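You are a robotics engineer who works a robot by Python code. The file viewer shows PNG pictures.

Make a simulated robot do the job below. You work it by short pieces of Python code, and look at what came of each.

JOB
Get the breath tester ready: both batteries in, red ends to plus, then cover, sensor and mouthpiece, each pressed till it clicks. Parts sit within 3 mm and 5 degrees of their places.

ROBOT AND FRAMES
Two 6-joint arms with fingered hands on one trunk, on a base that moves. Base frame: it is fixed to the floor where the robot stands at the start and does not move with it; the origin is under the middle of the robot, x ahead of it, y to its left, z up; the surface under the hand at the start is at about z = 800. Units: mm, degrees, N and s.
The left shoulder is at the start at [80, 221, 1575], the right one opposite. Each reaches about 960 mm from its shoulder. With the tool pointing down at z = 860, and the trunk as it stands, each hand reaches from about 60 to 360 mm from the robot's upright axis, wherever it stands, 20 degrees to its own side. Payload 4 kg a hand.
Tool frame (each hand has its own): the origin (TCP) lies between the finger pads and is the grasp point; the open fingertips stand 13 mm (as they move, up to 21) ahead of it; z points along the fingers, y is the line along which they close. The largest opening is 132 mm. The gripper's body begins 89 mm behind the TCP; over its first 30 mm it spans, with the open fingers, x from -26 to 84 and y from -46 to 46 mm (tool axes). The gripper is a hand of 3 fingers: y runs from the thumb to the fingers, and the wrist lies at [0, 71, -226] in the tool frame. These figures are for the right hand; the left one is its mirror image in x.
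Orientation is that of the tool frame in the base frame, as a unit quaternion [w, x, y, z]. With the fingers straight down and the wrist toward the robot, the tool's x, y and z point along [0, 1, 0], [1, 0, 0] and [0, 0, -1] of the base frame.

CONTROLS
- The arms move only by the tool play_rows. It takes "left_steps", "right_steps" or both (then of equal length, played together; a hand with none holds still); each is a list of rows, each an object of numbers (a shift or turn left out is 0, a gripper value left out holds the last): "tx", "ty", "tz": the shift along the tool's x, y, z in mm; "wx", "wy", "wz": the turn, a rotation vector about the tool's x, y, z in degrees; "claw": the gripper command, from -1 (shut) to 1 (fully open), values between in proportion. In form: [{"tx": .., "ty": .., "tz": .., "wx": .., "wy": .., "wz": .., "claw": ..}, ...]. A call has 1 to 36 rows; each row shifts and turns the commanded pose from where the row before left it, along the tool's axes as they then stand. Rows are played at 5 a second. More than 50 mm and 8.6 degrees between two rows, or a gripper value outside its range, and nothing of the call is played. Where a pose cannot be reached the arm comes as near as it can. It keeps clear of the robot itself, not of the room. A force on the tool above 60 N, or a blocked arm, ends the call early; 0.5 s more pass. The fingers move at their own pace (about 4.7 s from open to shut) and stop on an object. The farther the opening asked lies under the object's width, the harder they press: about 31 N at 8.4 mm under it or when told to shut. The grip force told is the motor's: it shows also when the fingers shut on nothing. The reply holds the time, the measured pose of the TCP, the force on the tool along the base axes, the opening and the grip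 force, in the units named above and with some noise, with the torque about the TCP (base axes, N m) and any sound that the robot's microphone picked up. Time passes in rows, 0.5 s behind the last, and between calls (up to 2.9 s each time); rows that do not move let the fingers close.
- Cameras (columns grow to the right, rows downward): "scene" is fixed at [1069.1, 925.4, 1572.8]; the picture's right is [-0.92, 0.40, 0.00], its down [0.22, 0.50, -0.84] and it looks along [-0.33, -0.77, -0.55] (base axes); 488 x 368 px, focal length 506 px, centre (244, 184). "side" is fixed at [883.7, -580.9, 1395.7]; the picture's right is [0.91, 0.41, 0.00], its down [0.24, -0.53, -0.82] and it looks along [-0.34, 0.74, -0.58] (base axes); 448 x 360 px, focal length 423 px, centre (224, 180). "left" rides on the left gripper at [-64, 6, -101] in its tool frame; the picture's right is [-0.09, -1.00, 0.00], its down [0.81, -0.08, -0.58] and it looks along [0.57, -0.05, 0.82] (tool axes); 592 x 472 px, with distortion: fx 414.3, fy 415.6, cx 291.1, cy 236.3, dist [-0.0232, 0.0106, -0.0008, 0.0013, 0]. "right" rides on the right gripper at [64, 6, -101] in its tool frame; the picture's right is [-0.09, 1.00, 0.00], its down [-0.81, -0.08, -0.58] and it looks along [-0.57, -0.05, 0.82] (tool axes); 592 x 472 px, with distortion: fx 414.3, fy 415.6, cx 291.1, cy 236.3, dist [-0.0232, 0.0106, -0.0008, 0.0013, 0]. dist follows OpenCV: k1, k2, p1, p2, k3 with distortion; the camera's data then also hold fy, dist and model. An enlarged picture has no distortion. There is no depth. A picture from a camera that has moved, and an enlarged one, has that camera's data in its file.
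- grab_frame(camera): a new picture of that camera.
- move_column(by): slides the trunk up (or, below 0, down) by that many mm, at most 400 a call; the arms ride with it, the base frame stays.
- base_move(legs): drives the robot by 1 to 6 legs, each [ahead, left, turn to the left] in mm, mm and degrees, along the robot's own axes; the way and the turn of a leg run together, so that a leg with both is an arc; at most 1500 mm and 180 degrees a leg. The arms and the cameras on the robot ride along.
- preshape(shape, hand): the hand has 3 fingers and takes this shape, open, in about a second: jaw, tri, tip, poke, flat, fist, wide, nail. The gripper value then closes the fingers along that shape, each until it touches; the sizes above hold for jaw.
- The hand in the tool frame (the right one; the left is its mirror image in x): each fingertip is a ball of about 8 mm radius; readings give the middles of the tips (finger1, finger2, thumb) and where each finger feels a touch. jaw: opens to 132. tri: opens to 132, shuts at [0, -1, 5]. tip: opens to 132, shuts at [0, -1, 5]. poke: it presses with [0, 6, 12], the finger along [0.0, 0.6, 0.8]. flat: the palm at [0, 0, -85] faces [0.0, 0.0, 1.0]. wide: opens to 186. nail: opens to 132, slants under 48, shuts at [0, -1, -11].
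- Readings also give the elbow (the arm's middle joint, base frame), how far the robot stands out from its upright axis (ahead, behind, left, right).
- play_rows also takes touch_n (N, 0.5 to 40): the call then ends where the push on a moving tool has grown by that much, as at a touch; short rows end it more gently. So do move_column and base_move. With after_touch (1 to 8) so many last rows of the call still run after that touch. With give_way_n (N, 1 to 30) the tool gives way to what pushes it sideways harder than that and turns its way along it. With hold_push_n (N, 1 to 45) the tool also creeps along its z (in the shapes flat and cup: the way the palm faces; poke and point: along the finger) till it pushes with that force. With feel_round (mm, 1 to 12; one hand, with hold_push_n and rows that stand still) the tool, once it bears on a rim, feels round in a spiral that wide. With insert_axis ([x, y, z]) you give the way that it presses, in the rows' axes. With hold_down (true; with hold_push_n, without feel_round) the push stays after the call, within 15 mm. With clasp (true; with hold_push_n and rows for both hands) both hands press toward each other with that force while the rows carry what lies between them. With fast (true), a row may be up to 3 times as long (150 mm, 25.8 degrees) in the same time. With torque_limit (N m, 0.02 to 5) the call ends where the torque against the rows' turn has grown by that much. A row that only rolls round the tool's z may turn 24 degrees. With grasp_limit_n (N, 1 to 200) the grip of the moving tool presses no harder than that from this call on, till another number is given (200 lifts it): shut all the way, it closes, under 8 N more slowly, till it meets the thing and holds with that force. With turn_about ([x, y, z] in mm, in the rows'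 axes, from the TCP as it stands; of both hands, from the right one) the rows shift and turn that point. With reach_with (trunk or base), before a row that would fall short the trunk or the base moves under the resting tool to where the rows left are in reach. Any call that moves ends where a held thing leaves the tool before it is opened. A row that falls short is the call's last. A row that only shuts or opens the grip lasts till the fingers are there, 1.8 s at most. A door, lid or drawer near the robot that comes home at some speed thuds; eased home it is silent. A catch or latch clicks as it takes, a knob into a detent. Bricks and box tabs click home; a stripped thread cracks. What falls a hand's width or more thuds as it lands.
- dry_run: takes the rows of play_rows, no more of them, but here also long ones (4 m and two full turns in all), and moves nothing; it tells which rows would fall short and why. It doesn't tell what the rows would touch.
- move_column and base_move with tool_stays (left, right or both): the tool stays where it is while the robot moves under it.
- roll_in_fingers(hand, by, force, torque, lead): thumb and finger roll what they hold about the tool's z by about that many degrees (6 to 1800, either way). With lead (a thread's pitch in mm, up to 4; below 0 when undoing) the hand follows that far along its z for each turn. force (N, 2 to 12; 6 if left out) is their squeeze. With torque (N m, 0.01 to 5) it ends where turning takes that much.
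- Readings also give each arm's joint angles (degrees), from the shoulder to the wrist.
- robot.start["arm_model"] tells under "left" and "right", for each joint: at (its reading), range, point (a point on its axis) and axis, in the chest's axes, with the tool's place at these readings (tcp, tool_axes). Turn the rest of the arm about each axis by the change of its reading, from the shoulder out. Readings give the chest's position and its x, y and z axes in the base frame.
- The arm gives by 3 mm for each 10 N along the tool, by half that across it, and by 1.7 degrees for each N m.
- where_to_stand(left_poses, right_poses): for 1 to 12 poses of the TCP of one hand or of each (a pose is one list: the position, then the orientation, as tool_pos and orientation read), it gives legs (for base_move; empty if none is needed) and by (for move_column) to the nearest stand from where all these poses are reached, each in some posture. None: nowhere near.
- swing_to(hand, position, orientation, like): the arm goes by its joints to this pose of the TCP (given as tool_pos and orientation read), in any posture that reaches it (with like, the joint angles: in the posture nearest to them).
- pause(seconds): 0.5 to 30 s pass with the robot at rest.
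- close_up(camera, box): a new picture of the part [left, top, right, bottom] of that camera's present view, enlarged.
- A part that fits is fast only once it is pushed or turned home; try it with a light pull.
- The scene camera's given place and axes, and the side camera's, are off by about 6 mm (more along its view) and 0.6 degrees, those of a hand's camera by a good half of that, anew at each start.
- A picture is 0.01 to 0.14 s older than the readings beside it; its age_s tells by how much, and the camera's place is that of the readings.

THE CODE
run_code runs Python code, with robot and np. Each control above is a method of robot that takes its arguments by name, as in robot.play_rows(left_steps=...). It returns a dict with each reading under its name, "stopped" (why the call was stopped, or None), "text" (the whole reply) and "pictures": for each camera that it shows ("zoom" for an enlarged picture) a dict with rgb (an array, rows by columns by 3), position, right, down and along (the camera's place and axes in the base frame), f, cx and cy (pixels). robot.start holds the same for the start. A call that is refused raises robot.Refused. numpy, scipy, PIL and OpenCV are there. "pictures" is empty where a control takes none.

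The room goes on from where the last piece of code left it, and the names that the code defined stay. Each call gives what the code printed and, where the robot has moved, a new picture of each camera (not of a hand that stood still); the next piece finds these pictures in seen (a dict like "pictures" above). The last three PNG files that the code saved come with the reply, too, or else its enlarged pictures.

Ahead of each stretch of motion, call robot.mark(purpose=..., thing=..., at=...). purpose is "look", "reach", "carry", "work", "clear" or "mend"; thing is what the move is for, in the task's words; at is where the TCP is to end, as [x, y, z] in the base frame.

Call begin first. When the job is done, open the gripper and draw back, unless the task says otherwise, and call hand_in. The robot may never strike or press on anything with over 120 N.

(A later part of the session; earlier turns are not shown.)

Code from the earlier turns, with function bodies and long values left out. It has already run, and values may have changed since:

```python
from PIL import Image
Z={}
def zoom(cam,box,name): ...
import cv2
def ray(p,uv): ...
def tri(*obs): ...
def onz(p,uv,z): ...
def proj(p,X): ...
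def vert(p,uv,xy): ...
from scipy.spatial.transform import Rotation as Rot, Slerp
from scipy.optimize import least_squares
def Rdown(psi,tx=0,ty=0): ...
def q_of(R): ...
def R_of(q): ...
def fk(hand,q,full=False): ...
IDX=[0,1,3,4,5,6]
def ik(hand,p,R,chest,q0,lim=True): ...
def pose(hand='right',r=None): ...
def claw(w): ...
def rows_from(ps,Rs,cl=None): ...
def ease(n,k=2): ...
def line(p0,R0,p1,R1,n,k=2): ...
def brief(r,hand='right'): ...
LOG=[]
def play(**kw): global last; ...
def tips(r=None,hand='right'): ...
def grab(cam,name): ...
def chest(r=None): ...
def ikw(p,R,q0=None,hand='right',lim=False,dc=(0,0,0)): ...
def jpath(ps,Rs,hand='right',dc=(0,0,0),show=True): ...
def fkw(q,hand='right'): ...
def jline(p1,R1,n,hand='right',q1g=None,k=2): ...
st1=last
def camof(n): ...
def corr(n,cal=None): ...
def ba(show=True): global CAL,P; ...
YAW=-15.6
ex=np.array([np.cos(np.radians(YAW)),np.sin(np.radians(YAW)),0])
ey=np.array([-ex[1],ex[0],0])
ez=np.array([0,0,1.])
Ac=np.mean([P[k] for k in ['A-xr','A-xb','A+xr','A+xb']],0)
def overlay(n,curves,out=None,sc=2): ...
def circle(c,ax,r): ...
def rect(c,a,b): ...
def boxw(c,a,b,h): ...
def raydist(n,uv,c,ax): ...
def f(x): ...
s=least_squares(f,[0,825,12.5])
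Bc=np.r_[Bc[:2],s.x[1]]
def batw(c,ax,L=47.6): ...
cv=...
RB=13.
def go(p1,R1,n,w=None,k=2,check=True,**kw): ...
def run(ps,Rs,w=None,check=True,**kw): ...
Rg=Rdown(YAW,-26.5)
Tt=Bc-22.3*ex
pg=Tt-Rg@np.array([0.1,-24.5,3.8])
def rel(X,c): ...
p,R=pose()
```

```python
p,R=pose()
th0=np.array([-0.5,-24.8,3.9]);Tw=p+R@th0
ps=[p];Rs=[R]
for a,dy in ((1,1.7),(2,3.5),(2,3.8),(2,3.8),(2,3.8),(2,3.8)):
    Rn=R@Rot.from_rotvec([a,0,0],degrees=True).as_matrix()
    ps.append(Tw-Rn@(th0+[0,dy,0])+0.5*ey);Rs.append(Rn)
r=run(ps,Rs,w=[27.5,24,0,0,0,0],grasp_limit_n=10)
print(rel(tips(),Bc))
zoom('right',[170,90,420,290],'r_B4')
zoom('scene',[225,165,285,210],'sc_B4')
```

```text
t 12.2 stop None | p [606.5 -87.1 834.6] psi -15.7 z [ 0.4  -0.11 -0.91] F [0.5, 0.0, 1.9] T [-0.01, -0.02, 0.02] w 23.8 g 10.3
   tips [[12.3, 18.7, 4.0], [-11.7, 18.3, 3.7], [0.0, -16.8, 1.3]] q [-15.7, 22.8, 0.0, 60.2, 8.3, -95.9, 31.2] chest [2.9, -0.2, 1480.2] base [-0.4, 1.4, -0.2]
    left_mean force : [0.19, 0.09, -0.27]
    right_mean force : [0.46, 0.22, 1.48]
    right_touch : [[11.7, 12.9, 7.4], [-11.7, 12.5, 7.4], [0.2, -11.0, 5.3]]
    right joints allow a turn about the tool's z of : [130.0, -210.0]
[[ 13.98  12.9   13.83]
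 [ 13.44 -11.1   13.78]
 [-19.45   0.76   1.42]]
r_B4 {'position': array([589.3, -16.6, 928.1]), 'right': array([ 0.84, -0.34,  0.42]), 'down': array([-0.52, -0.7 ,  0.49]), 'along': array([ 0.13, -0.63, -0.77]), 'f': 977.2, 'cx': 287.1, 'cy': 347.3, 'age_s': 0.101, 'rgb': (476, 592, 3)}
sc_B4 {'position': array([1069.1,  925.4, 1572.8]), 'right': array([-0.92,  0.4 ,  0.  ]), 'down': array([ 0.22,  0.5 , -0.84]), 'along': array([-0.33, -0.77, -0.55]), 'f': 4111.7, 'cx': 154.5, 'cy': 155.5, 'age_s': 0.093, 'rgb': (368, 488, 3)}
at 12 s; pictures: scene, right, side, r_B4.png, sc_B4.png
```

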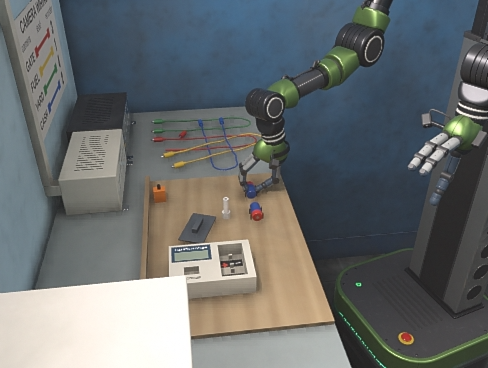

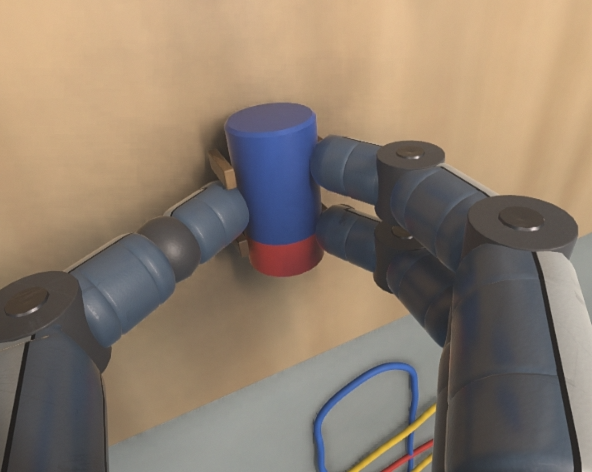

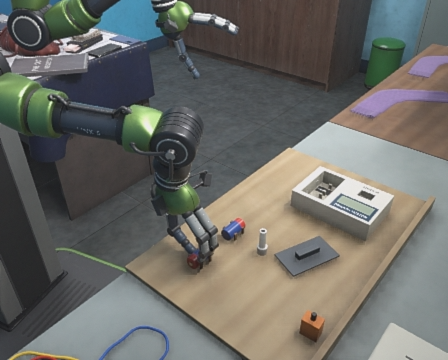

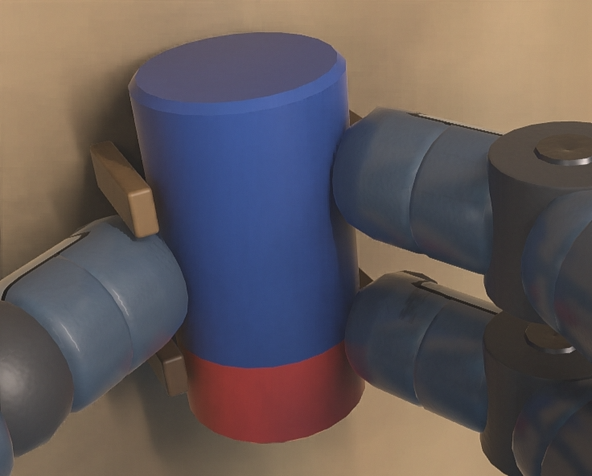

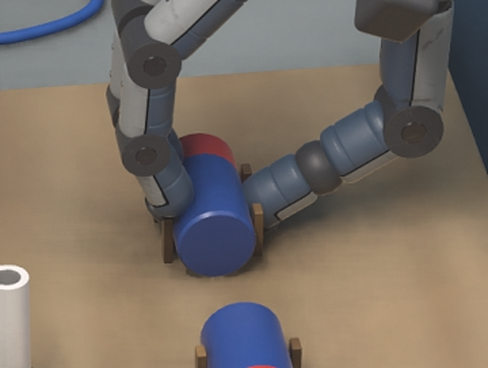

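```python
bayc=np.mean([P[k] for k in ['bay+x-y','bay-x-y','bay-x+y','bay+x+y']],0)
print(bayc,[rel(P[k],bayc) for k in ['bay+x-y','bay-x-y','bay-x+y','bay+x+y','clip2','clip3','clip4']],rel(onz(corr('sc_bay'),(206,162),839.3),bayc))
robot.mark(purpose="carry",thing="first battery",at=[779,202,860])
p,R=pose();print('bat in tool',R.T@(Bc-p))
r=go(p+[0,0,11],None,5,k=1)
zoom('right',[170,90,420,290],'r_B5')
zoom('scene',[225,165,285,210],'sc_B5')
```

```text
[773.08 180.97 859.43] [array([ 26.36, -49.4 ,  -0.04]), array([-26.3 , -49.24,   0.02]), array([-26.5 ,  49.38,  -0.01]), array([26.43, 49.25,  0.03]), array([ -0.28,  -7.48, -20.19]), array([ -0.27,   6.76, -20.09]), array([ -0.26,  36.03, -19.87])] [ -0.07 -36.83 -20.13]
bat in tool [-0.72  0.29 10.69]
t 13.8 stop None | p [607.1 -87.  845.1] psi -15.7 z [ 0.4  -0.11 -0.91] F [-2.5, 0.1, -0.1] T [0.02, 0.03, -0.03] w 20.5 g 4.9
   tips [[11.8, 16.1, 3.9], [-12.4, 15.7, 5.3], [-0.4, -17.2, 3.1]] q [-15.7, 22.4, 0.0, 62.6, 8.3, -98.0, 31.5] chest [2.4, -0.1, 1480.2] base [-0.4, 1.4, -0.2]
    right_touch : [[11.3, 10.3, 7.3], [-12.3, 9.5, 7.7], [0.2, -10.6, 7.6]]
    right joints allow a turn about the tool's z of : [130.0, -210.0]
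r_B5 {'position': array([587.7, -15.7, 940.9]), 'right': array([ 0.85, -0.34,  0.41]), 'down': array([-0.52, -0.7 ,  0.49]), 'along': array([ 0.13, -0.63, -0.77]), 'f': 977.2, 'cx': 287.1, 'cy': 347.3, 'age_s': 0.123, 'rgb': (476, 592, 3)}
sc_B5 {'position': array([1069.1,  925.4, 1572.8]), 'right': array([-0.92,  0.4 ,  0.  ]), 'down': array([ 0.22,  0.5 , -0.84]), 'along': array([-0.33, -0.77, -0.55]), 'f': 4111.7, 'cx': 154.5, 'cy': 155.5, 'age_s': 0.116, 'rgb': (368, 488, 3)}
at 14 s; pictures: scene, right, side, r_B5.png, sc_B5.png
```

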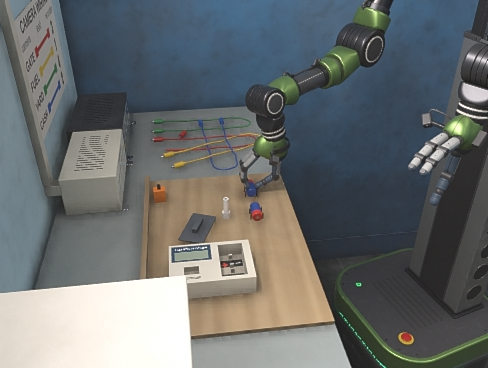

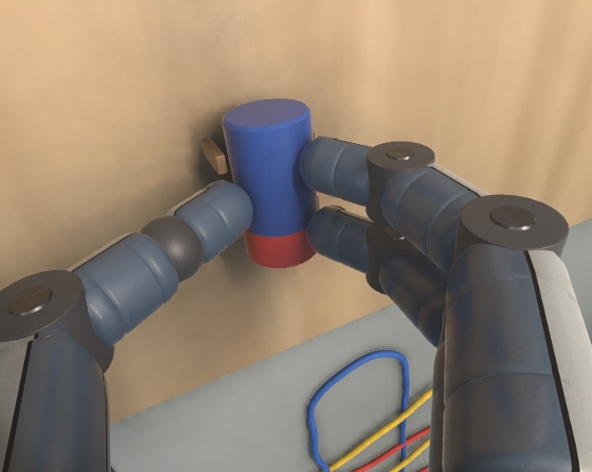

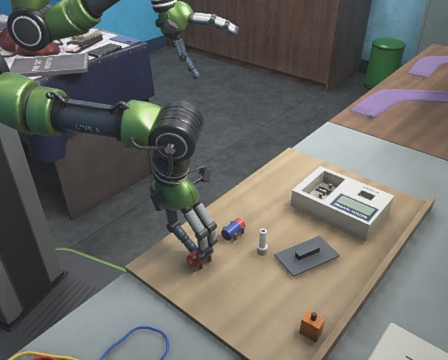

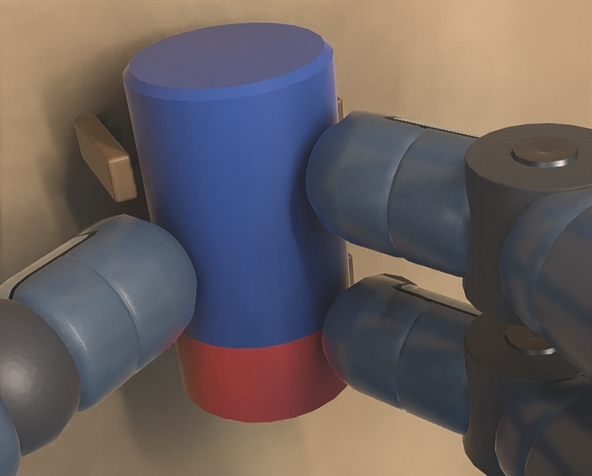

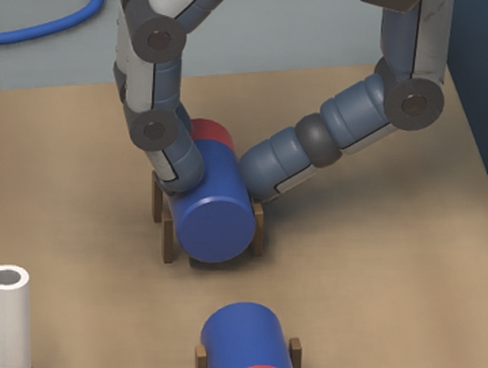

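```python
r=robot.pause(seconds=0.5);last=r;brief(r)
print(rel(tips(),Bc))
zoom('right',[170,90,420,290],'r_B6')
zoom('scene',[225,165,285,210],'sc_B6')
zoom('side',[172,228,232,276],'sd_B6')
```

```text
t 14.3 stop None | p [607.  -86.9 845.3] psi -15.7 z [ 0.4  -0.11 -0.91] F [-2.6, 0.0, 1.2] T [-0.01, 0.0, -0.01] w 18.5 g 5.4
   tips [[12.2, 15.2, 4.8], [-12.0, 14.9, 5.4], [-0.7, -16.0, 2.8]] q [-15.7, 22.4, 0.0, 62.6, 8.3, -98.0, 31.6] chest [2.2, -0.2, 1480.1] base [-0.4, 1.4, -0.2]
    left_mean force : [-0.01, 0.01, 0.05]
    right_mean force : [-2.8, -0.2, 0.77]
    right_touch : [[12.7, 9.8, 8.0], [-12.1, 9.3, 8.4], [-0.4, -10.2, 7.0]]
[[ 11.55  13.17  22.3 ]
 [ 11.5  -11.03  21.52]
 [-17.68   0.35  11.11]]
r_B6 {'position': array([587.6, -15.6, 941.1]), 'right': array([ 0.85, -0.34,  0.41]), 'down': array([-0.52, -0.7 ,  0.49]), 'along': array([ 0.13, -0.63, -0.77]), 'f': 977.2, 'cx': 287.1, 'cy': 347.3, 'age_s': 0.102, 'rgb': (476, 592, 3)}
sc_B6 {'position': array([1069.1,  925.4, 1572.8]), 'right': array([-0.92,  0.4 ,  0.  ]), 'down': array([ 0.22,  0.5 , -0.84]), 'along': array([-0.33, -0.77, -0.55]), 'f': 4111.7, 'cx': 154.5, 'cy': 155.5, 'age_s': 0.094, 'rgb': (368, 488, 3)}
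sd_B6 {'position': array([ 883.7, -580.9, 1395.7]), 'right': array([0.91, 0.41, 0.  ]), 'down': array([ 0.24, -0.53, -0.82]), 'along': array([-0.34,  0.74, -0.58]), 'f': 3157.6, 'cx': 388.3, 'cy': -357.6, 'age_s': 0.112, 'rgb': (360, 448, 3)}
at 14 s; pictures: scene, side, r_B6.png, sc_B6.png, sd_B6.png
```

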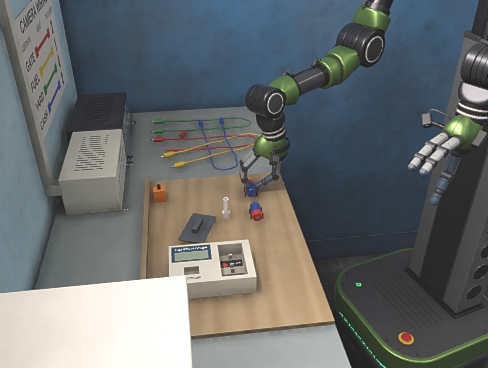

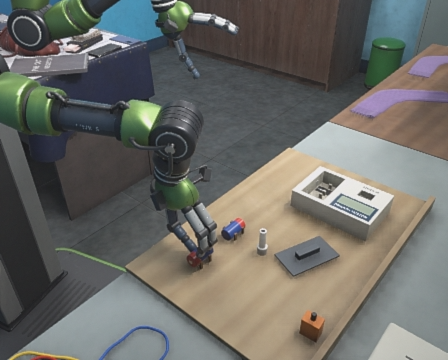

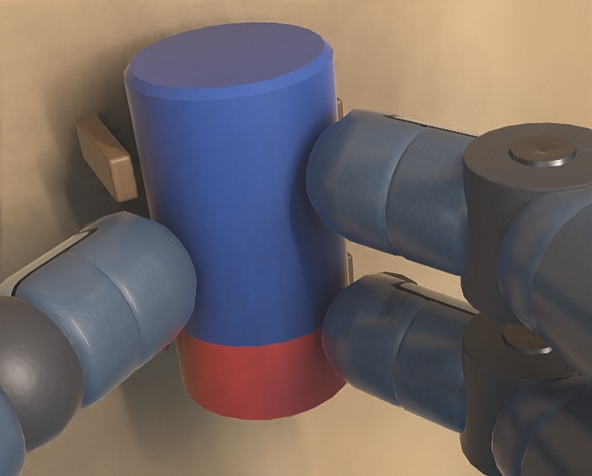

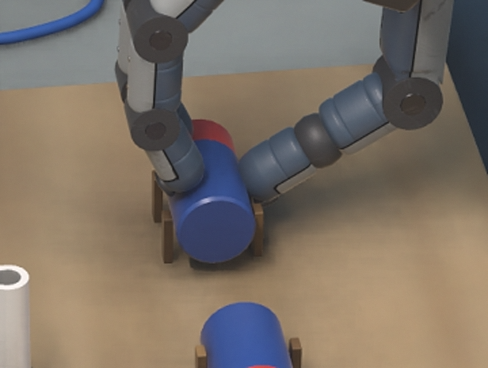

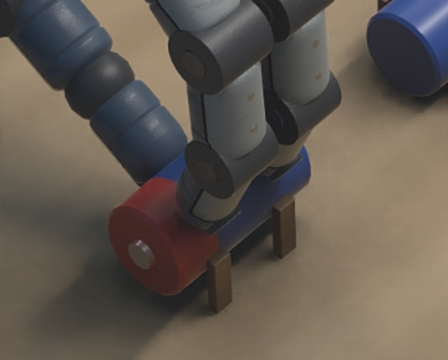

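```python
from scipy.interpolate import PchipInterpolator
def angles(R,near=0):
    psi=np.degrees(np.arctan2(R[1,0],R[0,0]))-90
    psi+=360*np.round((near-psi)/360)
    def f(x): return Rot.from_matrix(Rdown(*x).T@R).as_rotvec(degrees=True)
    return least_squares(f,[psi,0,0]).x
def spline(way,pt=np.zeros(3)):
    # way: list of (row, position of tool point pt, (psi,tx,ty))
    p0,R0=pose();a0=angles(R0,way[0][2][0])
    t=[0]+[w[0] for w in way];Y=[np.r_[p0+R0@pt,a0]]+[np.r_[w[1],w[2]] for w in way]
    f=PchipInterpolator([-1]+t+[t[-1]+1],np.array([Y[0]]+Y+[Y[-1]]))
    y=f(np.arange(t[-1]+1));Rs=[Rdown(*a[3:]) for a in y]
    return [a[:3]-R@pt for a,R in zip(y,Rs)],Rs
def at(c,a,b,h): return c+a*ex+b*ey+h*ez
TH=np.array([0,-28.8,3.9])
for tl in (-3,-6,-8,-10):
    print(tl,ikw(at(Bc,0,-35,4),Rdown(YAW,tl)),ikw(at(Bc,0,38,4)-Rdown(YAW,tl)@TH,Rdown(YAW,tl)))
p,R=pose()
t0=rel(p+R@TH,Bc);print(t0)
ps,Rs=spline([(3,at(Bc,t0[0]-0.7,t0[1],t0[2]-5),(YAW,-24.5,0)),(7,at(Bc,t0[0]-0.7,t0[1]+1,t0[2]-3),(YAW,-24.5,0)),(12,at(Bc,-27,36,7),(YAW,-22,0)),(17,at(Bc,0,38,4),(YAW,-18,0))],TH)
w=[None]*3+[40]*14
print(rel(np.array([a+b@TH for a,b in zip(ps,Rs)]),Bc))
jpath(ps,Rs)
```

```text
-3 (array([ -7.99,  44.24,   0.  ,  20.6 ,  14.16, -99.33,  21.55]), np.float64(4.01302741868032e-13)) (array([-13.1 ,  50.28,   0.  ,  12.13,  16.79, -89.01,  24.22]), np.float64(26.588277885074802))
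-6 (array([  -8.48,   37.73,    0.  ,   33.54,   13.56, -102.69,   23.34]), np.float64(2.509892247057338e-09)) (array([-13.59,  50.28,   0.  ,  12.13,  15.83, -87.96,  24.81]), np.float64(19.660925838106003))
-8 (array([  -8.81,   34.98,    0.  ,   38.78,   13.04, -103.2 ,   24.07]), np.float64(5.473556802932859e-12)) (array([-13.94,  50.26,   0.  ,  12.13,  15.17, -87.23,  25.26]), np.float64(15.067847876165342))
-10 (array([  -9.16,   32.66,    0.  ,   43.06,   12.46, -103.22,   24.65]), np.float64(4.639622044223661e-13)) (array([-14.3 ,  50.24,   0.  ,  12.13,  14.48, -86.49,  25.75]), np.float64(10.499168508484285))
[-28.87   1.09   4.8 ]
[[-28.87   1.09   4.8 ]
 [-29.04   1.07   3.5 ]
 [-29.37   1.05   1.09]
 [-29.57   1.09  -0.2 ]
 [-29.58   1.21  -0.02]
 [-29.58   1.41   0.46]
 [-29.57   1.69   1.11]
 [-29.57   2.09   1.8 ]
 [-29.8    5.78   2.76]
 [-30.16  13.95   4.11]
 [-30.14  23.66   5.49]
 [-29.26  31.99   6.57]
 [-27.    36.     7.  ]
 [-22.2   36.76   6.69]
 [-15.26  37.33   5.94]
 [ -8.01  37.71   5.06]
 [ -2.31  37.93   4.31]
 [  0.    38.     4.  ]]
[[-16.  23.  62.   8. -98.  32.   0.]
 [-16.  23.  62.   8. -98.  32.   0.]
 [-16.  23.  61.   8. -98.  32.   0.]
 [-16.  23.  61.   8. -97.  32.   0.]
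 [-16.  23.  61.   8. -97.  32.   0.]
 [-16.  23.  61.   8. -97.  32.   0.]
 [-16.  23.  61.   8. -98.  32.   0.]
 [-16.  23.  61.   8. -98.  32.   0.]
 [-16.  23.  61.   8. -98.  32.   0.]
 [-17.  24.  60.   9. -98.  33.   0.]
 [-18.  26.  58.   9. -97.  33.   0.]
 [-18.  27.  55.  10. -97.  34.   0.]
 [-18.  29.  53.  10. -97.  34.   0.]
 [-18.  30.  50.  10. -96.  33.   0.]
 [-17.  33.  45.  11. -95.  32.   0.]
 [-17.  36.  40.  11. -94.  31.   0.]
 [-16.  39.  35.  11. -92.  30.   0.]
 [-16.  40.  32.  11. -92.  30.   0.]]
at 14 s; pictures: none, as the robot has not moved
```

```python
ps,Rs=spline([(3,at(Bc,t0[0]-0.7,t0[1],t0[2]-4.5),(YAW,-24.5,0)),(7,at(Bc,t0[0]-0.7,t0[1]+1,t0[2]-2),(YAW,-24.5,0)),(12,at(Bc,-27,36,8),(YAW,-22,0)),(17,at(Bc,0.5,37,8.5),(YAW,-17,0))],TH)
robot.mark(purpose="mend",thing="first battery",at=ps[-1].tolist())
r=run(ps,Rs,w)
print(rel(tips(),Bc))
zoom('scene',[225,165,285,210],'sc_B7')
zoom('side',[172,222,244,280],'sd_B7')
```

```text
t 18.7 stop None | p [645.8 -61.8 845.1] psi -15.8 z [ 0.28 -0.09 -0.96] F [0.3, 0.6, -0.1] T [-0.04, -0.01, 0.0] w 39.7 g 0.0
   tips [[12.1, 27.3, 4.6], [-11.9, 28.4, 5.4], [-0.3, -29.1, 5.0]] q [-15.7, 40.1, 0.0, 33.1, 11.5, -93.0, 30.1] chest [4.3, 1.2, 1480.2] base [-0.4, 1.4, -0.2]
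    right joints allow a turn about the tool's z of : [140.0, -30.0]
[[53.83 47.62 23.63]
 [55.02 23.61 23.33]
 [-0.02 35.33  6.8 ]]
sc_B7 {'position': array([1069.1,  925.4, 1572.8]), 'right': array([-0.92,  0.4 ,  0.  ]), 'down': array([ 0.22,  0.5 , -0.84]), 'along': array([-0.33, -0.77, -0.55]), 'f': 4111.7, 'cx': 154.5, 'cy': 155.5, 'age_s': 0.101, 'rgb': (368, 488, 3)}
sd_B7 {'position': array([ 883.7, -580.9, 1395.7]), 'right': array([0.91, 0.41, 0.  ]), 'down': array([ 0.24, -0.53, -0.82]), 'along': array([-0.34,  0.74, -0.58]), 'f': 2624.9, 'cx': 323.3, 'cy': -260.7, 'age_s': 0.119, 'rgb': (360, 448, 3)}
at 19 s; pictures: scene, right, side, sc_B7.png, sd_B7.png
```

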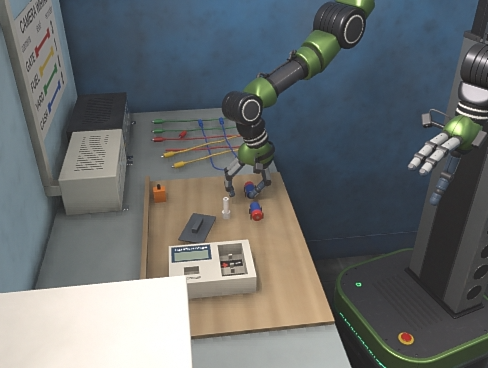

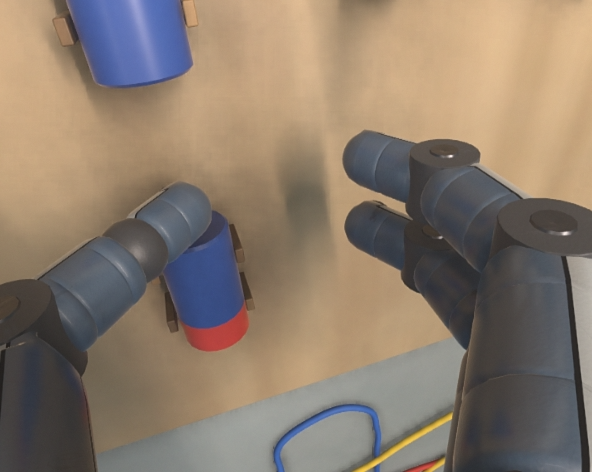

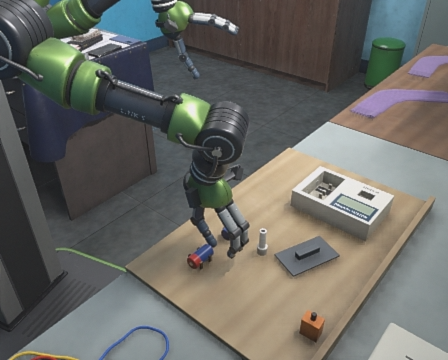

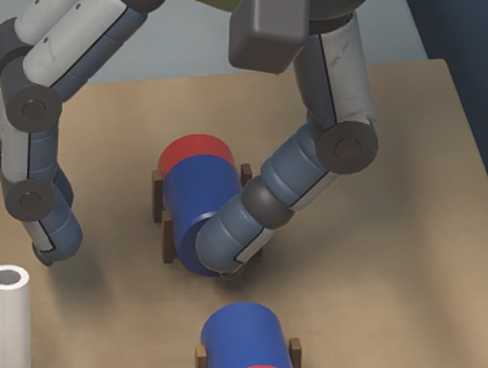

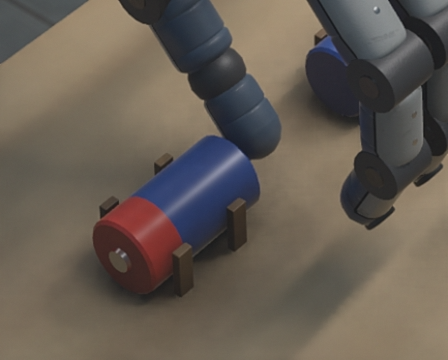

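```python
ps,Rs=spline([(3,at(Bc,1,24,8.5),(YAW,-13,0)),(9,at(Bc,1,-2,8.5),(YAW,-10,0))],TH)
robot.mark(purpose="work",thing="first battery",at=ps[-1].tolist())
r=run(ps,Rs,touch_n=5)
print(rel(tips(),Bc))
zoom('scene',[220,160,280,205],'sc_B8')
zoom('side',[160,228,232,286],'sd_B8')
zoom('right',[110,170,340,354],'r_B8')
```

```text
t 21.6 stop None | p [639.  -98.1 841.6] psi -15.9 z [ 0.17 -0.04 -0.98] F [0.3, 0.6, -0.3] T [-0.02, 0.04, -0.07] w 39.7 g 0.2
   tips [[12.1, 27.3, 4.6], [-11.9, 28.4, 5.4], [-0.3, -29.1, 5.0]] q [-10.9, 45.0, 0.0, 23.1, 13.2, -94.6, 24.5] chest [4.4, 1.0, 1480.2] base [-0.4, 1.4, -0.2]
    right joints allow a turn about the tool's z of : [140.0, 0.0]
[[ 57.29  10.77  17.01]
 [ 58.39 -13.23  16.3 ]
 [  1.81  -1.29   6.48]]
sc_B8 {'position': array([1069.1,  925.4, 1572.8]), 'right': array([-0.92,  0.4 ,  0.  ]), 'down': array([ 0.22,  0.5 , -0.84]), 'along': array([-0.33, -0.77, -0.55]), 'f': 4111.7, 'cx': 195.2, 'cy': 196.2, 'age_s': 0.097, 'rgb': (368, 488, 3)}
sd_B8 {'position': array([ 883.7, -580.9, 1395.7]), 'right': array([0.91, 0.41, 0.  ]), 'down': array([ 0.24, -0.53, -0.82]), 'along': array([-0.34,  0.74, -0.58]), 'f': 2624.9, 'cx': 397.8, 'cy': -297.9, 'age_s': 0.114, 'rgb': (360, 448, 3)}
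r_B8 {'position': array([644.1, -33.4, 943.1]), 'right': array([ 0.92, -0.35,  0.18]), 'down': array([-0.39, -0.74,  0.55]), 'along': array([-0.06, -0.57, -0.82]), 'f': 1059.2, 'cx': 466.7, 'cy': 171.7, 'age_s': 0.104, 'rgb': (476, 592, 3)}
at 22 s; pictures: scene, right, side, sc_B8.png, sd_B8.png, r_B8.png
```

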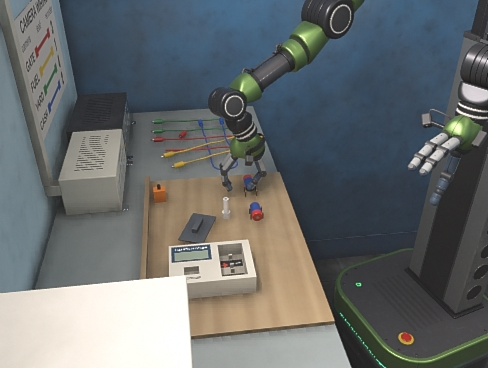

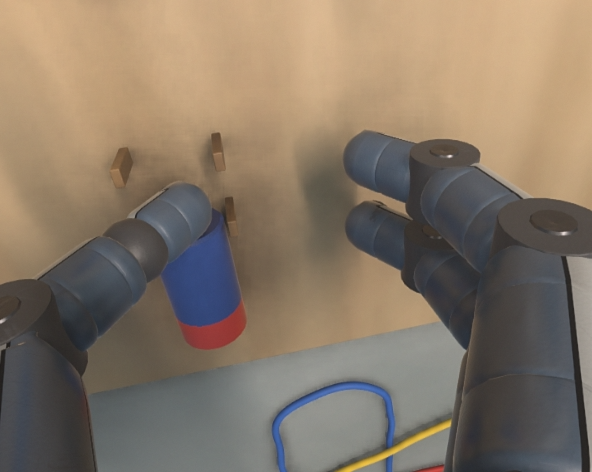

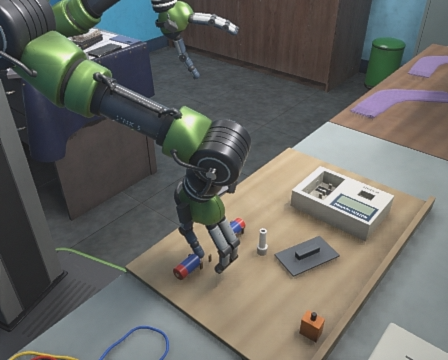

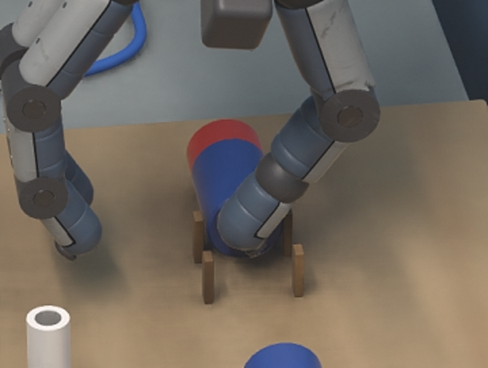

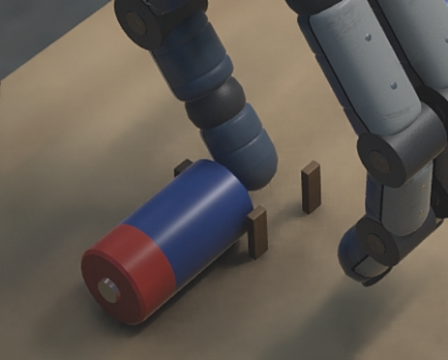

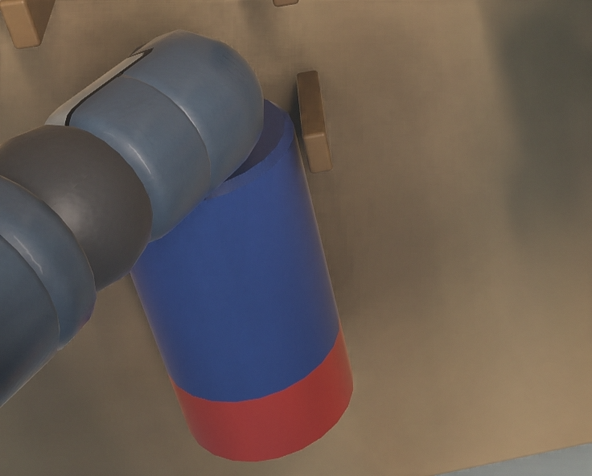

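```python
nub=onz(corr('sd_B8'),(107,292),825);nub0=onz(corr('sd_batB'),(124,234),825)
print(rel(nub,Bc),rel(nub0,Bc))
sB=rel(nub,Bc)[1]+25
B2=at(Bc,0,sB,0)
ps,Rs=spline([(2,at(Bc,-4,0.5,12),(YAW,-10,0)),(5,at(Bc,-26,-2,18),(YAW,-8,0)),(9,at(Bc,-28.3,sB+2,12),(YAW,-4.5,0)),(13,at(Bc,-28.3,sB,-0.3),(YAW,-4,0))],TH)
robot.mark(purpose="reach",thing="first battery",at=ps[-1].tolist())
r=run(ps,Rs)
print(rel(tips(),B2))
zoom('scene',[220,160,280,205],'sc_B9')
zoom('right',[160,90,410,290],'r_B9')
```

```text
[ -0.42 -58.79   0.  ] [ -0.24 -24.34   0.  ]
t 24.7 stop None | p [ 601.3 -122.5  831.2] psi -15.2 z [ 0.07 -0.02 -1.  ] F [0.9, 0.1, -0.1] T [0.02, -0.01, 0.0] w 39.7 g 0.0
   tips [[12.1, 27.3, 4.6], [-11.9, 28.4, 5.4], [-0.3, -29.1, 5.0]] q [-8.4, 39.8, 0.0, 30.1, 13.9, -102.9, 22.6] chest [4.4, 1.0, 1480.2] base [-0.4, 1.4, -0.2]
    right joints allow a turn about the tool's z of : [140.0, -200.0]
[[ 27.27  11.25   3.57]
 [ 28.59 -12.74   2.82]
 [-28.87  -1.53  -0.86]]
sc_B9 {'position': array([1069.1,  925.4, 1572.8]), 'right': array([-0.92,  0.4 ,  0.  ]), 'down': array([ 0.22,  0.5 , -0.84]), 'along': array([-0.33, -0.77, -0.55]), 'f': 4111.7, 'cx': 195.2, 'cy': 196.2, 'age_s': 0.125, 'rgb': (368, 488, 3)}
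r_B9 {'position': array([616.8, -59.9, 933. ]), 'right': array([ 0.93, -0.35,  0.07]), 'down': array([-0.33, -0.76,  0.57]), 'along': array([-0.14, -0.55, -0.82]), 'f': 976.9, 'cx': 310.9, 'cy': 347.3, 'age_s': 0.099, 'rgb': (476, 592, 3)}
at 25 s; pictures: scene, right, side, sc_B9.png, r_B9.png
```

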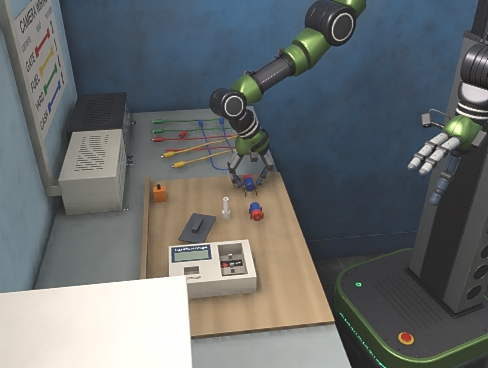

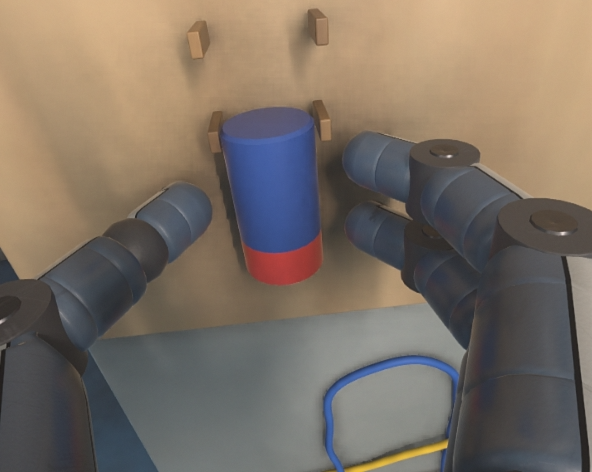

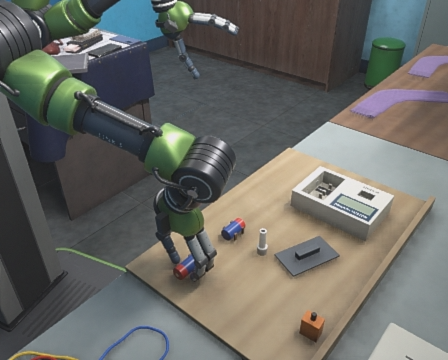

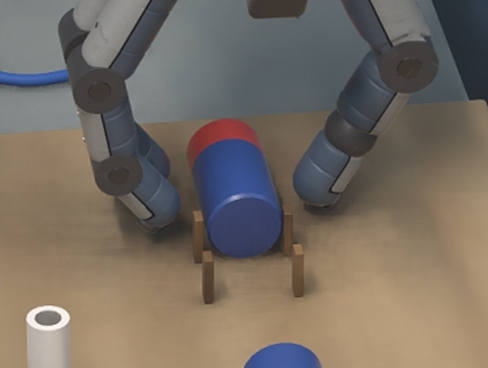

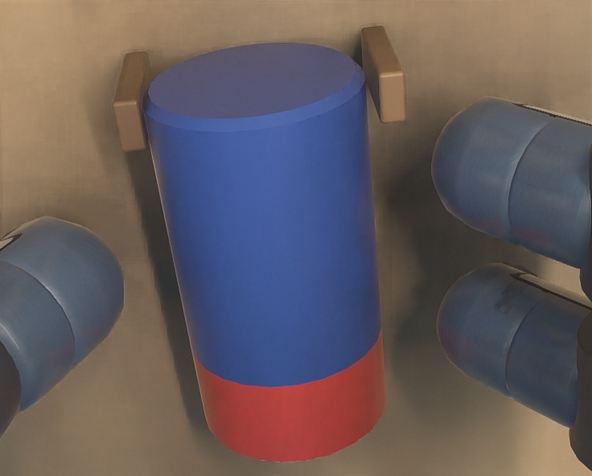

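```python
p,R=pose()
R1=R@Rot.from_rotvec([0.6,0,0],degrees=True).as_matrix()
p1=p+[0,0,-1.6]
r=run([p]+[p1]*6,[R]+[R1]*6,w=0,grasp_limit_n=12)
print(rel(tips(),B2))
zoom('right',[160,90,410,290],'r_B10')
if r['right_gripper_width']>23:
    robot.mark(purpose="carry",thing="first battery",at=[779,202,860])
    p,R=pose()
    r=go(p+[0,0,28],Rdown(YAW,-12),6)
    zoom('right',[160,90,410,290],'r_B11')
    zoom('scene',[210,135,290,195],'sc_B11')
```

```text
t 26.1 stop None | p [ 602.4 -121.8  830. ] psi -15.2 z [ 0.06 -0.01 -1.  ] F [0.3, -0.1, -0.1] T [0.02, -0.02, 0.0] w 22.7 g 11.6
   tips [[12.2, 18.0, 5.2], [-13.2, 18.2, 4.9], [-0.4, -19.7, 3.9]] q [-8.2, 41.6, 0.0, 26.3, 14.1, -101.6, 22.1] chest [4.5, 0.9, 1480.2] base [-0.4, 1.4, -0.2]
    left_mean force : [-0.34, 0.03, -0.1]
    right_mean force : [0.04, 0.02, -0.02]
    right_touch : [[12.1, 13.3, 5.3], [-10.8, 12.5, 4.4], [0.4, -12.9, 3.3]]
    right joints allow a turn about the tool's z of : [140.0, -10.0]
[[ 18.86  12.27   0.91]
 [ 19.22 -13.13   1.16]
 [-18.76  -0.59  -0.07]]
r_B10 {'position': array([617.8, -59.6, 931.6]), 'right': array([ 0.93, -0.35,  0.06]), 'down': array([-0.32, -0.76,  0.57]), 'along': array([-0.15, -0.55, -0.82]), 'f': 976.9, 'cx': 310.9, 'cy': 347.3, 'age_s': 0.121, 'rgb': (476, 592, 3)}
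at 26 s; pictures: scene, right, side, r_B10.png
```

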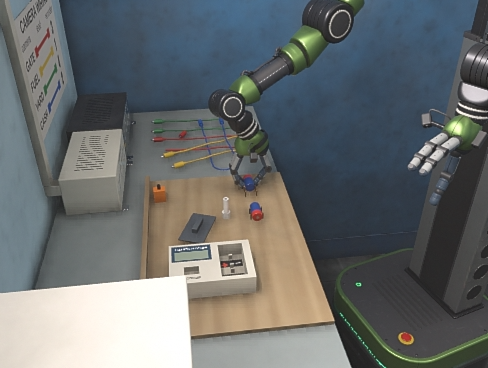

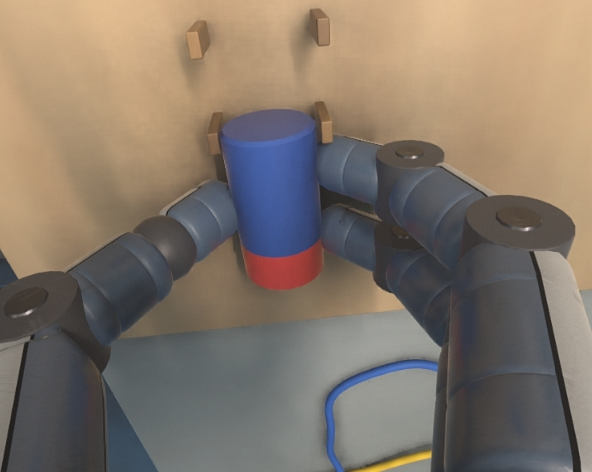

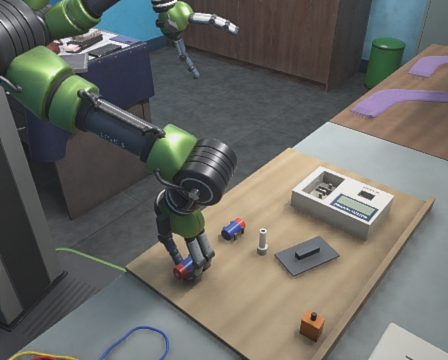

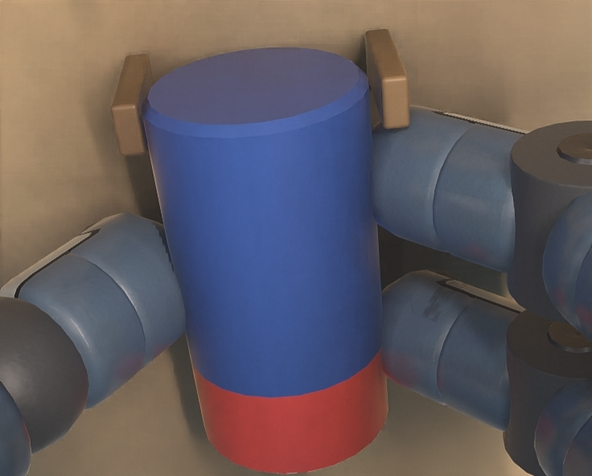

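```python
stB=last
zoom('scene',[218,150,282,200],'sc_h2')
zoom('side',[150,215,230,285],'sd_h2')
Z['r2']=seen['right']
def onplane(n,uv,p0,nrm):
    o,d=ray(corr(n),uv);return o+d*((p0-o)@nrm)/(d@nrm)
def tool_from_cam(n):
    p=Z[n];M=np.stack([p['right'],p['down'],p['along']],1)
    R=Rot.from_matrix(M@MC.T).as_matrix();return np.array(p['position'])-R@PC,R
# nominal camera mount
a=np.array([-0.573,-0.053,0.818]);rr_=np.array([-0.0925,0.9957,0]);MC=np.stack([rr_,np.cross(a,rr_),a],1);MC=Rot.from_matrix(MC).as_matrix();PC=np.array([64,6,-101.])
for n_,st in (('r1',st1),('r2',stB),('r_B2',LOG[1]),('r_B3',LOG[2]),('r_B4',LOG[3]),('r_B5',LOG[4]),('r_B8',LOG[6]),('r_B9',LOG[7])):
    p,R=pose(r=st);pc,Rc=tool_from_cam(n_);print(n_,R.T@(pc-p),Rot.from_matrix(R.T@Rc).as_rotvec(degrees=True))
p,R=tool_from_cam('r2')
for nm,uv,x in (('f joint',(410,153),23),('f knuckle',(521,217),24),('t joint',(163,248),0),('t knuckle',(28,291),12)):
    print(nm,R.T@(onplane('r2',uv,p+R[:,0]*x,R[:,0])-p))
```

```text
sc_h2 {'position': array([1069.1,  925.4, 1572.8]), 'right': array([-0.92,  0.4 ,  0.  ]), 'down': array([ 0.22,  0.5 , -0.84]), 'along': array([-0.33, -0.77, -0.55]), 'f': 3720.7, 'cx': 199.8, 'cy': 250.2, 'age_s': 0.114, 'rgb': (368, 488, 3)}
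sd_h2 {'position': array([ 883.7, -580.9, 1395.7]), 'right': array([0.91, 0.41, 0.  ]), 'down': array([ 0.24, -0.53, -0.82]), 'along': array([-0.34,  0.74, -0.58]), 'f': 2174.9, 'cx': 398.9, 'cy': -180.0, 'age_s': 0.098, 'rgb': (360, 448, 3)}
r1 [ 0.7   0.52 -1.12] [-0.1  -0.03 -0.06]
r2 [ 0.39 -1.35 -0.3 ] [-0.06  0.05  0.05]
r_B2 [-0.18 -0.13  0.18] [0.11 0.05 0.04]
r_B3 [ 1.21 -0.97  0.86] [ 0.05  0.04 -0.28]
r_B4 [-0.16  0.42  1.54] [-0.07  0.04  0.04]
r_B5 [-0.05 -0.88 -1.58] [-0.06  0.06  0.12]
r_B8 [ 0.43 -0.22 -0.64] [-0.05  0.18 -0.21]
r_B9 [ 0.65 -0.14 -0.53] [-0.12  0.04  0.12]
f joint [ 23.   31.8 -18.2]
f knuckle [ 24.    42.35 -47.03]
t joint [  0.   -30.29 -14.21]
t knuckle [ 12.   -47.06 -42.21]
at 26 s; pictures: sc_h2.png, sd_h2.png
```

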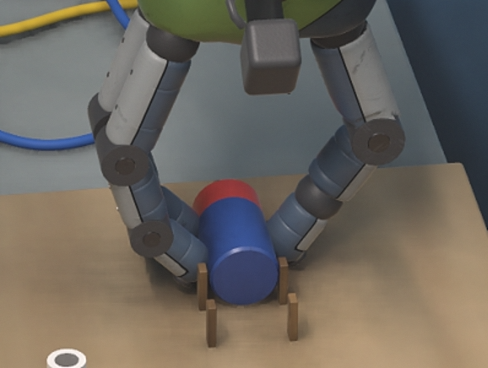

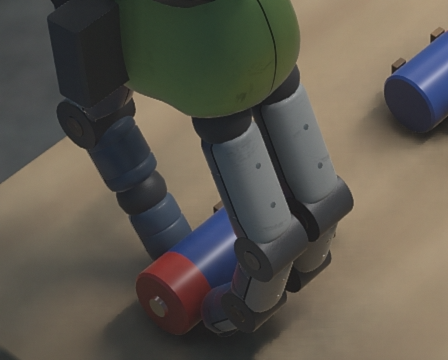

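```python
def hand_discs(op):
    # (y,z,r,isfinger) about the battery centre
    D=[]
    for pts,rs,fl in (([(19+op,0.3),(32.5+op*.8,-21.7),(43+op*.5,-51.7)],(8,10,11),1),([(-19-op,-0.7),(-30-op*.8,-18.7),(-46.5-op*.5,-46.7)],(8,9.5,11),0)):
        pts=np.array(pts)
        for s in np.linspace(0,1,12): D.append((*(pts[0]+(pts[1]-pts[0])*s),8+0.7*s,fl));D.append((*(pts[1]+(pts[2]-pts[1])*s),9.5,fl))
        for a,b in zip(pts,rs): D.append((*a,b,fl))
        sg=np.sign(pts[0,0])
        for s in np.linspace(0,1,4): D.append((pts[0,0]+sg*(3+6*s),pts[0,1]+10.5-9*s,1.2,fl))
    return np.array(D)
def clear(u0,z0,tx,slot,other,op):
    # u along tool +y (bay frame); slot=+1 -> fingers at the wall
    D=hand_discs(op);t=np.radians(tx)
    u=slot*21.7+u0+D[:,0]*np.cos(t)-D[:,1]*np.sin(t);z=z0-(D[:,0]*np.sin(t)+D[:,1]*np.cos(t))
    dw=np.hypot(np.maximum(49.3-abs(u),0),np.maximum(z-859.4,0))-D[:,2]
    d=min(dw.min(),(z-827.3-D[:,2]).min())
    for c in (-36.4,-7.1,7.1,36.4):
        dc=np.sqrt(np.maximum(abs(u-c)-1.5,0)**2+np.maximum(z-839.3,0)**2+(6.5*D[:,3])**2)-D[:,2];d=min(d,dc.min())
        d=min(d,np.hypot(max(abs(slot*21.7+u0-c)-1.5,0),max(z0-839.3,0))-13+.5)
    if other is not None: d=min(d,(np.hypot(u+slot*21.7,z-other)-13-D[:,2]).min())
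    return d
for slot in (1,-1):
    for other in (None,840.3,844):
        best=[]
        for tx in range(-30,31,5):
            for u0 in (0,-1.5*slot,-3*slot):
                for z0 in np.arange(840,870,1.):
                    if clear(u0,z0,tx,slot,other,3)>0 and clear(u0,z0,tx,slot,other,0)>0: best.append((z0,tx,u0));break
        print(slot,other,[(int(a),b,c) for a,b,c in sorted(best)[:9]],[(int(a),b,c) for a,b,c in best if b==0])
```

```text
1 None [(854, -20, -3), (855, -15, -3), (857, -25, -3), (857, -10, -3), (858, -25, -1.5), (859, -20, -1.5), (860, -30, -3), (860, -30, -1.5), (860, -25, 0)] [(869, 0, 0), (866, 0, -1.5), (863, 0, -3)]
1 840.3 [(857, -10, -3), (859, -20, -1.5), (859, -15, -3), (860, -25, -1.5), (860, -25, 0), (860, -20, -3), (860, -5, -3), (861, -25, -3), (861, -15, -1.5)] [(869, 0, 0), (866, 0, -1.5), (863, 0, -3)]
1 844 [(860, -5, -3), (861, -15, -1.5), (861, -10, -3), (862, -20, -1.5), (863, -25, 0), (863, -20, 0), (863, -15, -3), (863, -10, -1.5), (863, -5, -1.5)] [(869, 0, 0), (866, 0, -1.5), (863, 0, -3)]
-1 None [(850, 20, 3), (852, 25, 1.5), (852, 25, 3), (853, 30, 3), (854, 15, 3), (854, 30, 1.5), (855, 20, 1.5), (856, 30, 0), (857, 10, 3)] [(868, 0, 0), (865, 0, 1.5), (862, 0, 3)]
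-1 840.3 [(857, 15, 1.5), (858, 10, 3), (859, 5, 3), (859, 20, 1.5), (860, 10, 1.5), (860, 15, 3), (860, 25, 0), (861, 20, 0), (861, 20, 3)] [(868, 0, 0), (865, 0, 1.5), (862, 0, 3)]
-1 844 [(860, 5, 3), (860, 10, 1.5), (861, 15, 1.5), (861, 20, 0), (862, 0, 3), (862, 5, 1.5), (862, 10, 3), (862, 20, 1.5), (863, 10, 0)] [(868, 0, 0), (865, 0, 1.5), (862, 0, 3)]
at 26 s; pictures: none, as the robot has not moved
```

```python
pkc=np.mean([P[k] for k in ['pk+x-y','pk-x-y','pk-x+y','pk+x+y']],0)
senc=np.mean([P[k] for k in ['sen+x-y','sen-x-y','sen-x+y','sen+x+y']],0)
covc=(P['cov2']+P['cov4'])/2
print(pkc,senc,covc)
PS={'Bput':(at(bayc,0,-19,0),(74.4,20,0)),'press':(at(bayc,0,22,5),(74.4,0,0)),'Aput':(at(bayc,0,19,5),(74.4,-18,0)),'Ahov':(at(bayc,0,19,45),(74.4,-18,0)),
'Apush':(at(Ac,-29,-37,12),(164.4,0,0)),'Agrip':(at(Ac,0,35,4),(164.4,0,0)),'cov':(covc+[0,0,16],(142.5,0,0)),'covput':(bayc+[0,0,20],(164.4,0,0)),
'sen':(senc,(79,0,0)),'senup':(senc+[0,0,80],(79,0,0)),'senput':(pkc+[0,0,18],(74.4,0,0)),'mp':([707.7,-18.9,829],(120,0,0)),'mpput':(pkc+[0,0,40],(120,0,0))}
def gq(psi): return [-15,20,0,80,-30,-85,-psi+10]
for b in ([165,170,1230],[180,210,1320],[195,250,1380]):
    print(b)
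    for k,(p,a) in PS.items():
        q,e=ik('right',np.array(p),Rdown(*a),np.array(b)+[3,0,0],gq(a[0]),lim=False);print('  ',k,q[IDX].round(0),round(e,1))
```

```text
[862.44 180.83 859.44] [ 839.69 -154.19  847.45] [789.87   2.77 819.85]
[165, 170, 1230]
   Bput [ -32.   53.   46.  -56. -135.  -71.] 0.0
   press [ -30.   49.   61.  -38. -134.  -65.] 0.0
   Aput [ -25.   40.   78.  -22. -131.  -62.] 0.0
   Ahov [ -25.   43.   80.  -24. -136.  -65.] 0.0
   Apush [ -10.   -3.  136.  -16.  -96. -162.] 0.0
   Agrip [ -18.    5.  126.  -21.  -95. -155.] 0.0
   cov [ -11.   25.   98.  -29.  -93. -141.] 0.0
   covput [ -28.   32.   95.  -27.  -95. -146.] 0.0
   sen [   3.   42.   70.  -43. -112.  -99.] 0.0
   senup [   3.   47.   74.  -47. -119. -107.] 0.0
   senput [ -25.   69.   23.  -33. -116.  -58.] 0.0
   mp [ -12.   16.  110.  -40. -107. -127.] 0.0
   mpput [ -27.   53.   58.  -41. -104. -107.] 0.0
[180, 210, 1320]
   Bput [ -30.   44.   47.  -51. -129.  -64.] 0.0
   press [ -28.   39.   63.  -35. -126.  -62.] 0.0
   Aput [ -22.   31.   79.  -20. -122.  -62.] 0.0
   Ahov [ -22.   33.   83.  -22. -127.  -64.] 0.0
   Apush [  -2.  -14.  129.  -11.  -78. -164.] 0.0
   Agrip [ -12.   -5.  120.  -18.  -79. -154.] 0.0
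   cov [  -7.   17.   94.  -27.  -81. -139.] 0.0
   covput [ -25.   21.   95.  -25.  -85. -144.] 0.0
   sen [   7.   37.   64.  -41. -101.  -94.] 0.0
   senup [   7.   40.   72.  -43. -109. -102.] 0.0
   senput [ -23.   57.   32.  -33. -112.  -58.] 0.0
   mp [  -7.    8.  105.  -36.  -94. -122.] 0.0
   mpput [ -24.   43.   62.  -40.  -98. -104.] 0.0
[195, 250, 1380]
   Bput [ -27.   38.   48.  -50. -123.  -62.] 0.0
   press [ -25.   33.   64.  -35. -120.  -61.] 0.0
   Aput [ -18.   25.   79.  -20. -115.  -63.] 0.0
   Ahov [ -18.   26.   84.  -21. -121.  -65.] 0.0
   Apush [   7.  -18.  123.   -6.  -65. -171.] 0.0
   Agrip [  -6.  -11.  115.  -15.  -67. -158.] 0.0
   cov [  -2.   13.   90.  -26.  -72. -139.] 0.0
   covput [ -22.   14.   95.  -23.  -77. -144.] 0.0
   sen [ 11.  35.  57. -40. -92. -92.] 0.0
   senup [  11.   36.   69.  -41. -101. -100.] 0.0
   senput [ -20.   49.   36.  -33. -108.  -59.] 0.0
   mp [  -2.    3.  101.  -35.  -84. -121.] 0.0
   mpput [ -21.   36.   64.  -39.  -92. -104.] 0.0
at 26 s; pictures: none, as the robot has not moved
```

```python
def qik(p,R,b):
    # b: N x 4 (x,y,heading,chest z)
    h=np.radians(b[:,2]);S_=np.stack([b[:,0]+77.5*np.cos(h)+221*np.sin(h),b[:,1]+77.5*np.sin(h)-221*np.cos(h),b[:,3]],1)
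    W=np.array(p)+R@[0,70.7,-225.6]-S_;hz=np.hypot(W[:,0],W[:,1]);d=np.linalg.norm(W,axis=1);yaw=np.arctan2(W[:,1],W[:,0])
    a=np.arctan2(hz,-W[:,2]);be=np.arccos(np.clip((344**2+d*d-376.9**2)/(2*344*d),-1,1));f=a+be+np.radians(6.35)
    a5=np.stack([np.sin(f)*np.cos(yaw),np.sin(f)*np.sin(yaw),-np.cos(f)],1);a7=R@[0,-.643,.766]
    j6=np.degrees(np.arccos(a5@a7));n6=np.cross(a5,a7);j7=np.degrees(np.arctan2(n6@np.cross(a7,R[:,0]),n6@R[:,0]))
    return d,j6,j7
G=np.array(np.meshgrid(np.arange(60,300,10),np.arange(0,420,10),np.arange(-15,31,15),np.arange(1300,1561,10))).reshape(4,-1).T.astype(float)
def gap(b):
    a=np.radians(b[:,2]+15.3);return 513-(b[:,0]*.9646-b[:,1]*.2639)-(200*(abs(np.cos(a))+abs(np.sin(a)))+95)
G=G[gap(G)>45]
def margin(keys,G):
    m=[]
    for k in keys:
        d,j6,j7=qik(PS[k][0],Rdown(*PS[k][1]),G);m.append(np.minimum(np.minimum((718-d)/2,114-j6),170-abs(j7)))
    return np.array(m)
PS['Bput']=(at(bayc,0,-19,3),(74.4,15,0));PS['Bhov']=(at(bayc,0,-19,35),(74.4,15,0));PS['Ahov']=(at(bayc,0,19,35),(74.4,-18,0));PS['senhov']=(pkc+[0,0,45],(74.4,0,0))
for keys in (list(PS),['Bput','Bhov','press','Aput','Ahov','Apush','Agrip','cov','covput'],['sen','senup','senput','senhov','mp','mpput']):
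    M=margin(keys,G);mm=M.min(0);print(keys)
    for hd in (-15,0,15,30):
        i=np.argmax(np.where(G[:,2]==hd,mm,-99));print(G[i],gap(G[i:i+1]),M[:,i].round(0))
```

```text
['Bput', 'press', 'Aput', 'Ahov', 'Apush', 'Agrip', 'cov', 'covput', 'sen', 'senup', 'senput', 'mp', 'mpput', 'Bhov', 'senhov']
[ 290.  410.  -15. 1460.] [45.42] [ 4.  6. 12.  7. 18.  0. 16. 11. -0. 20. 13. 37. 34.  0.  9.]
[ 240.  410.    0. 1460.] [49.01] [ 4.  6. 12.  7. 22.  4. 13.  9.  1. 21. 13. 34. 34.  1.  9.]
[ 210.  410.   15. 1470.] [50.05] [ 6.  8. 14.  9. 31. 13.  8.  5.  2. 23. 13. 30. 35.  3.  9.]
[ 190.  360.   30. 1500.] [46.89] [ 7. 10. 17. 13. 37. 17.  9.  8.  4. 27. 15. 31. 37.  4. 11.]
['Bput', 'Bhov', 'press', 'Aput', 'Ahov', 'Apush', 'Agrip', 'cov', 'covput']
[ 290.  410.  -15. 1560.] [45.42] [ 4. 13. 16. 29. 24. 26.  3. 25. 17.]
[ 240.  410.    0. 1560.] [49.01] [ 8. 13. 20. 29. 23. 30.  8. 22. 15.]
[ 200.  390.   15. 1560.] [54.42] [14. 12. 20. 28. 23. 34. 13. 19. 13.]
[ 150.  350.   30. 1560.] [82.84] [12. 13. 21. 28. 23. 34. 12. 19. 13.]
['sen', 'senup', 'senput', 'senhov', 'mp', 'mpput']
[ 270.  350.  -15. 1440.] [48.88] [ 7. 26. 11.  7. 44. 30.]
[ 220.  340.    0. 1450.] [49.83] [ 8. 27. 12.  7. 44. 31.]
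[ 180.  290.   15. 1480.] [47.32] [ 9. 27.  9.  9. 49. 32.]
[ 160.  270.   30. 1500.] [52.08] [ 9. 30. 14.  9. 48. 34.]
at 26 s; pictures: none, as the robot has not moved
```

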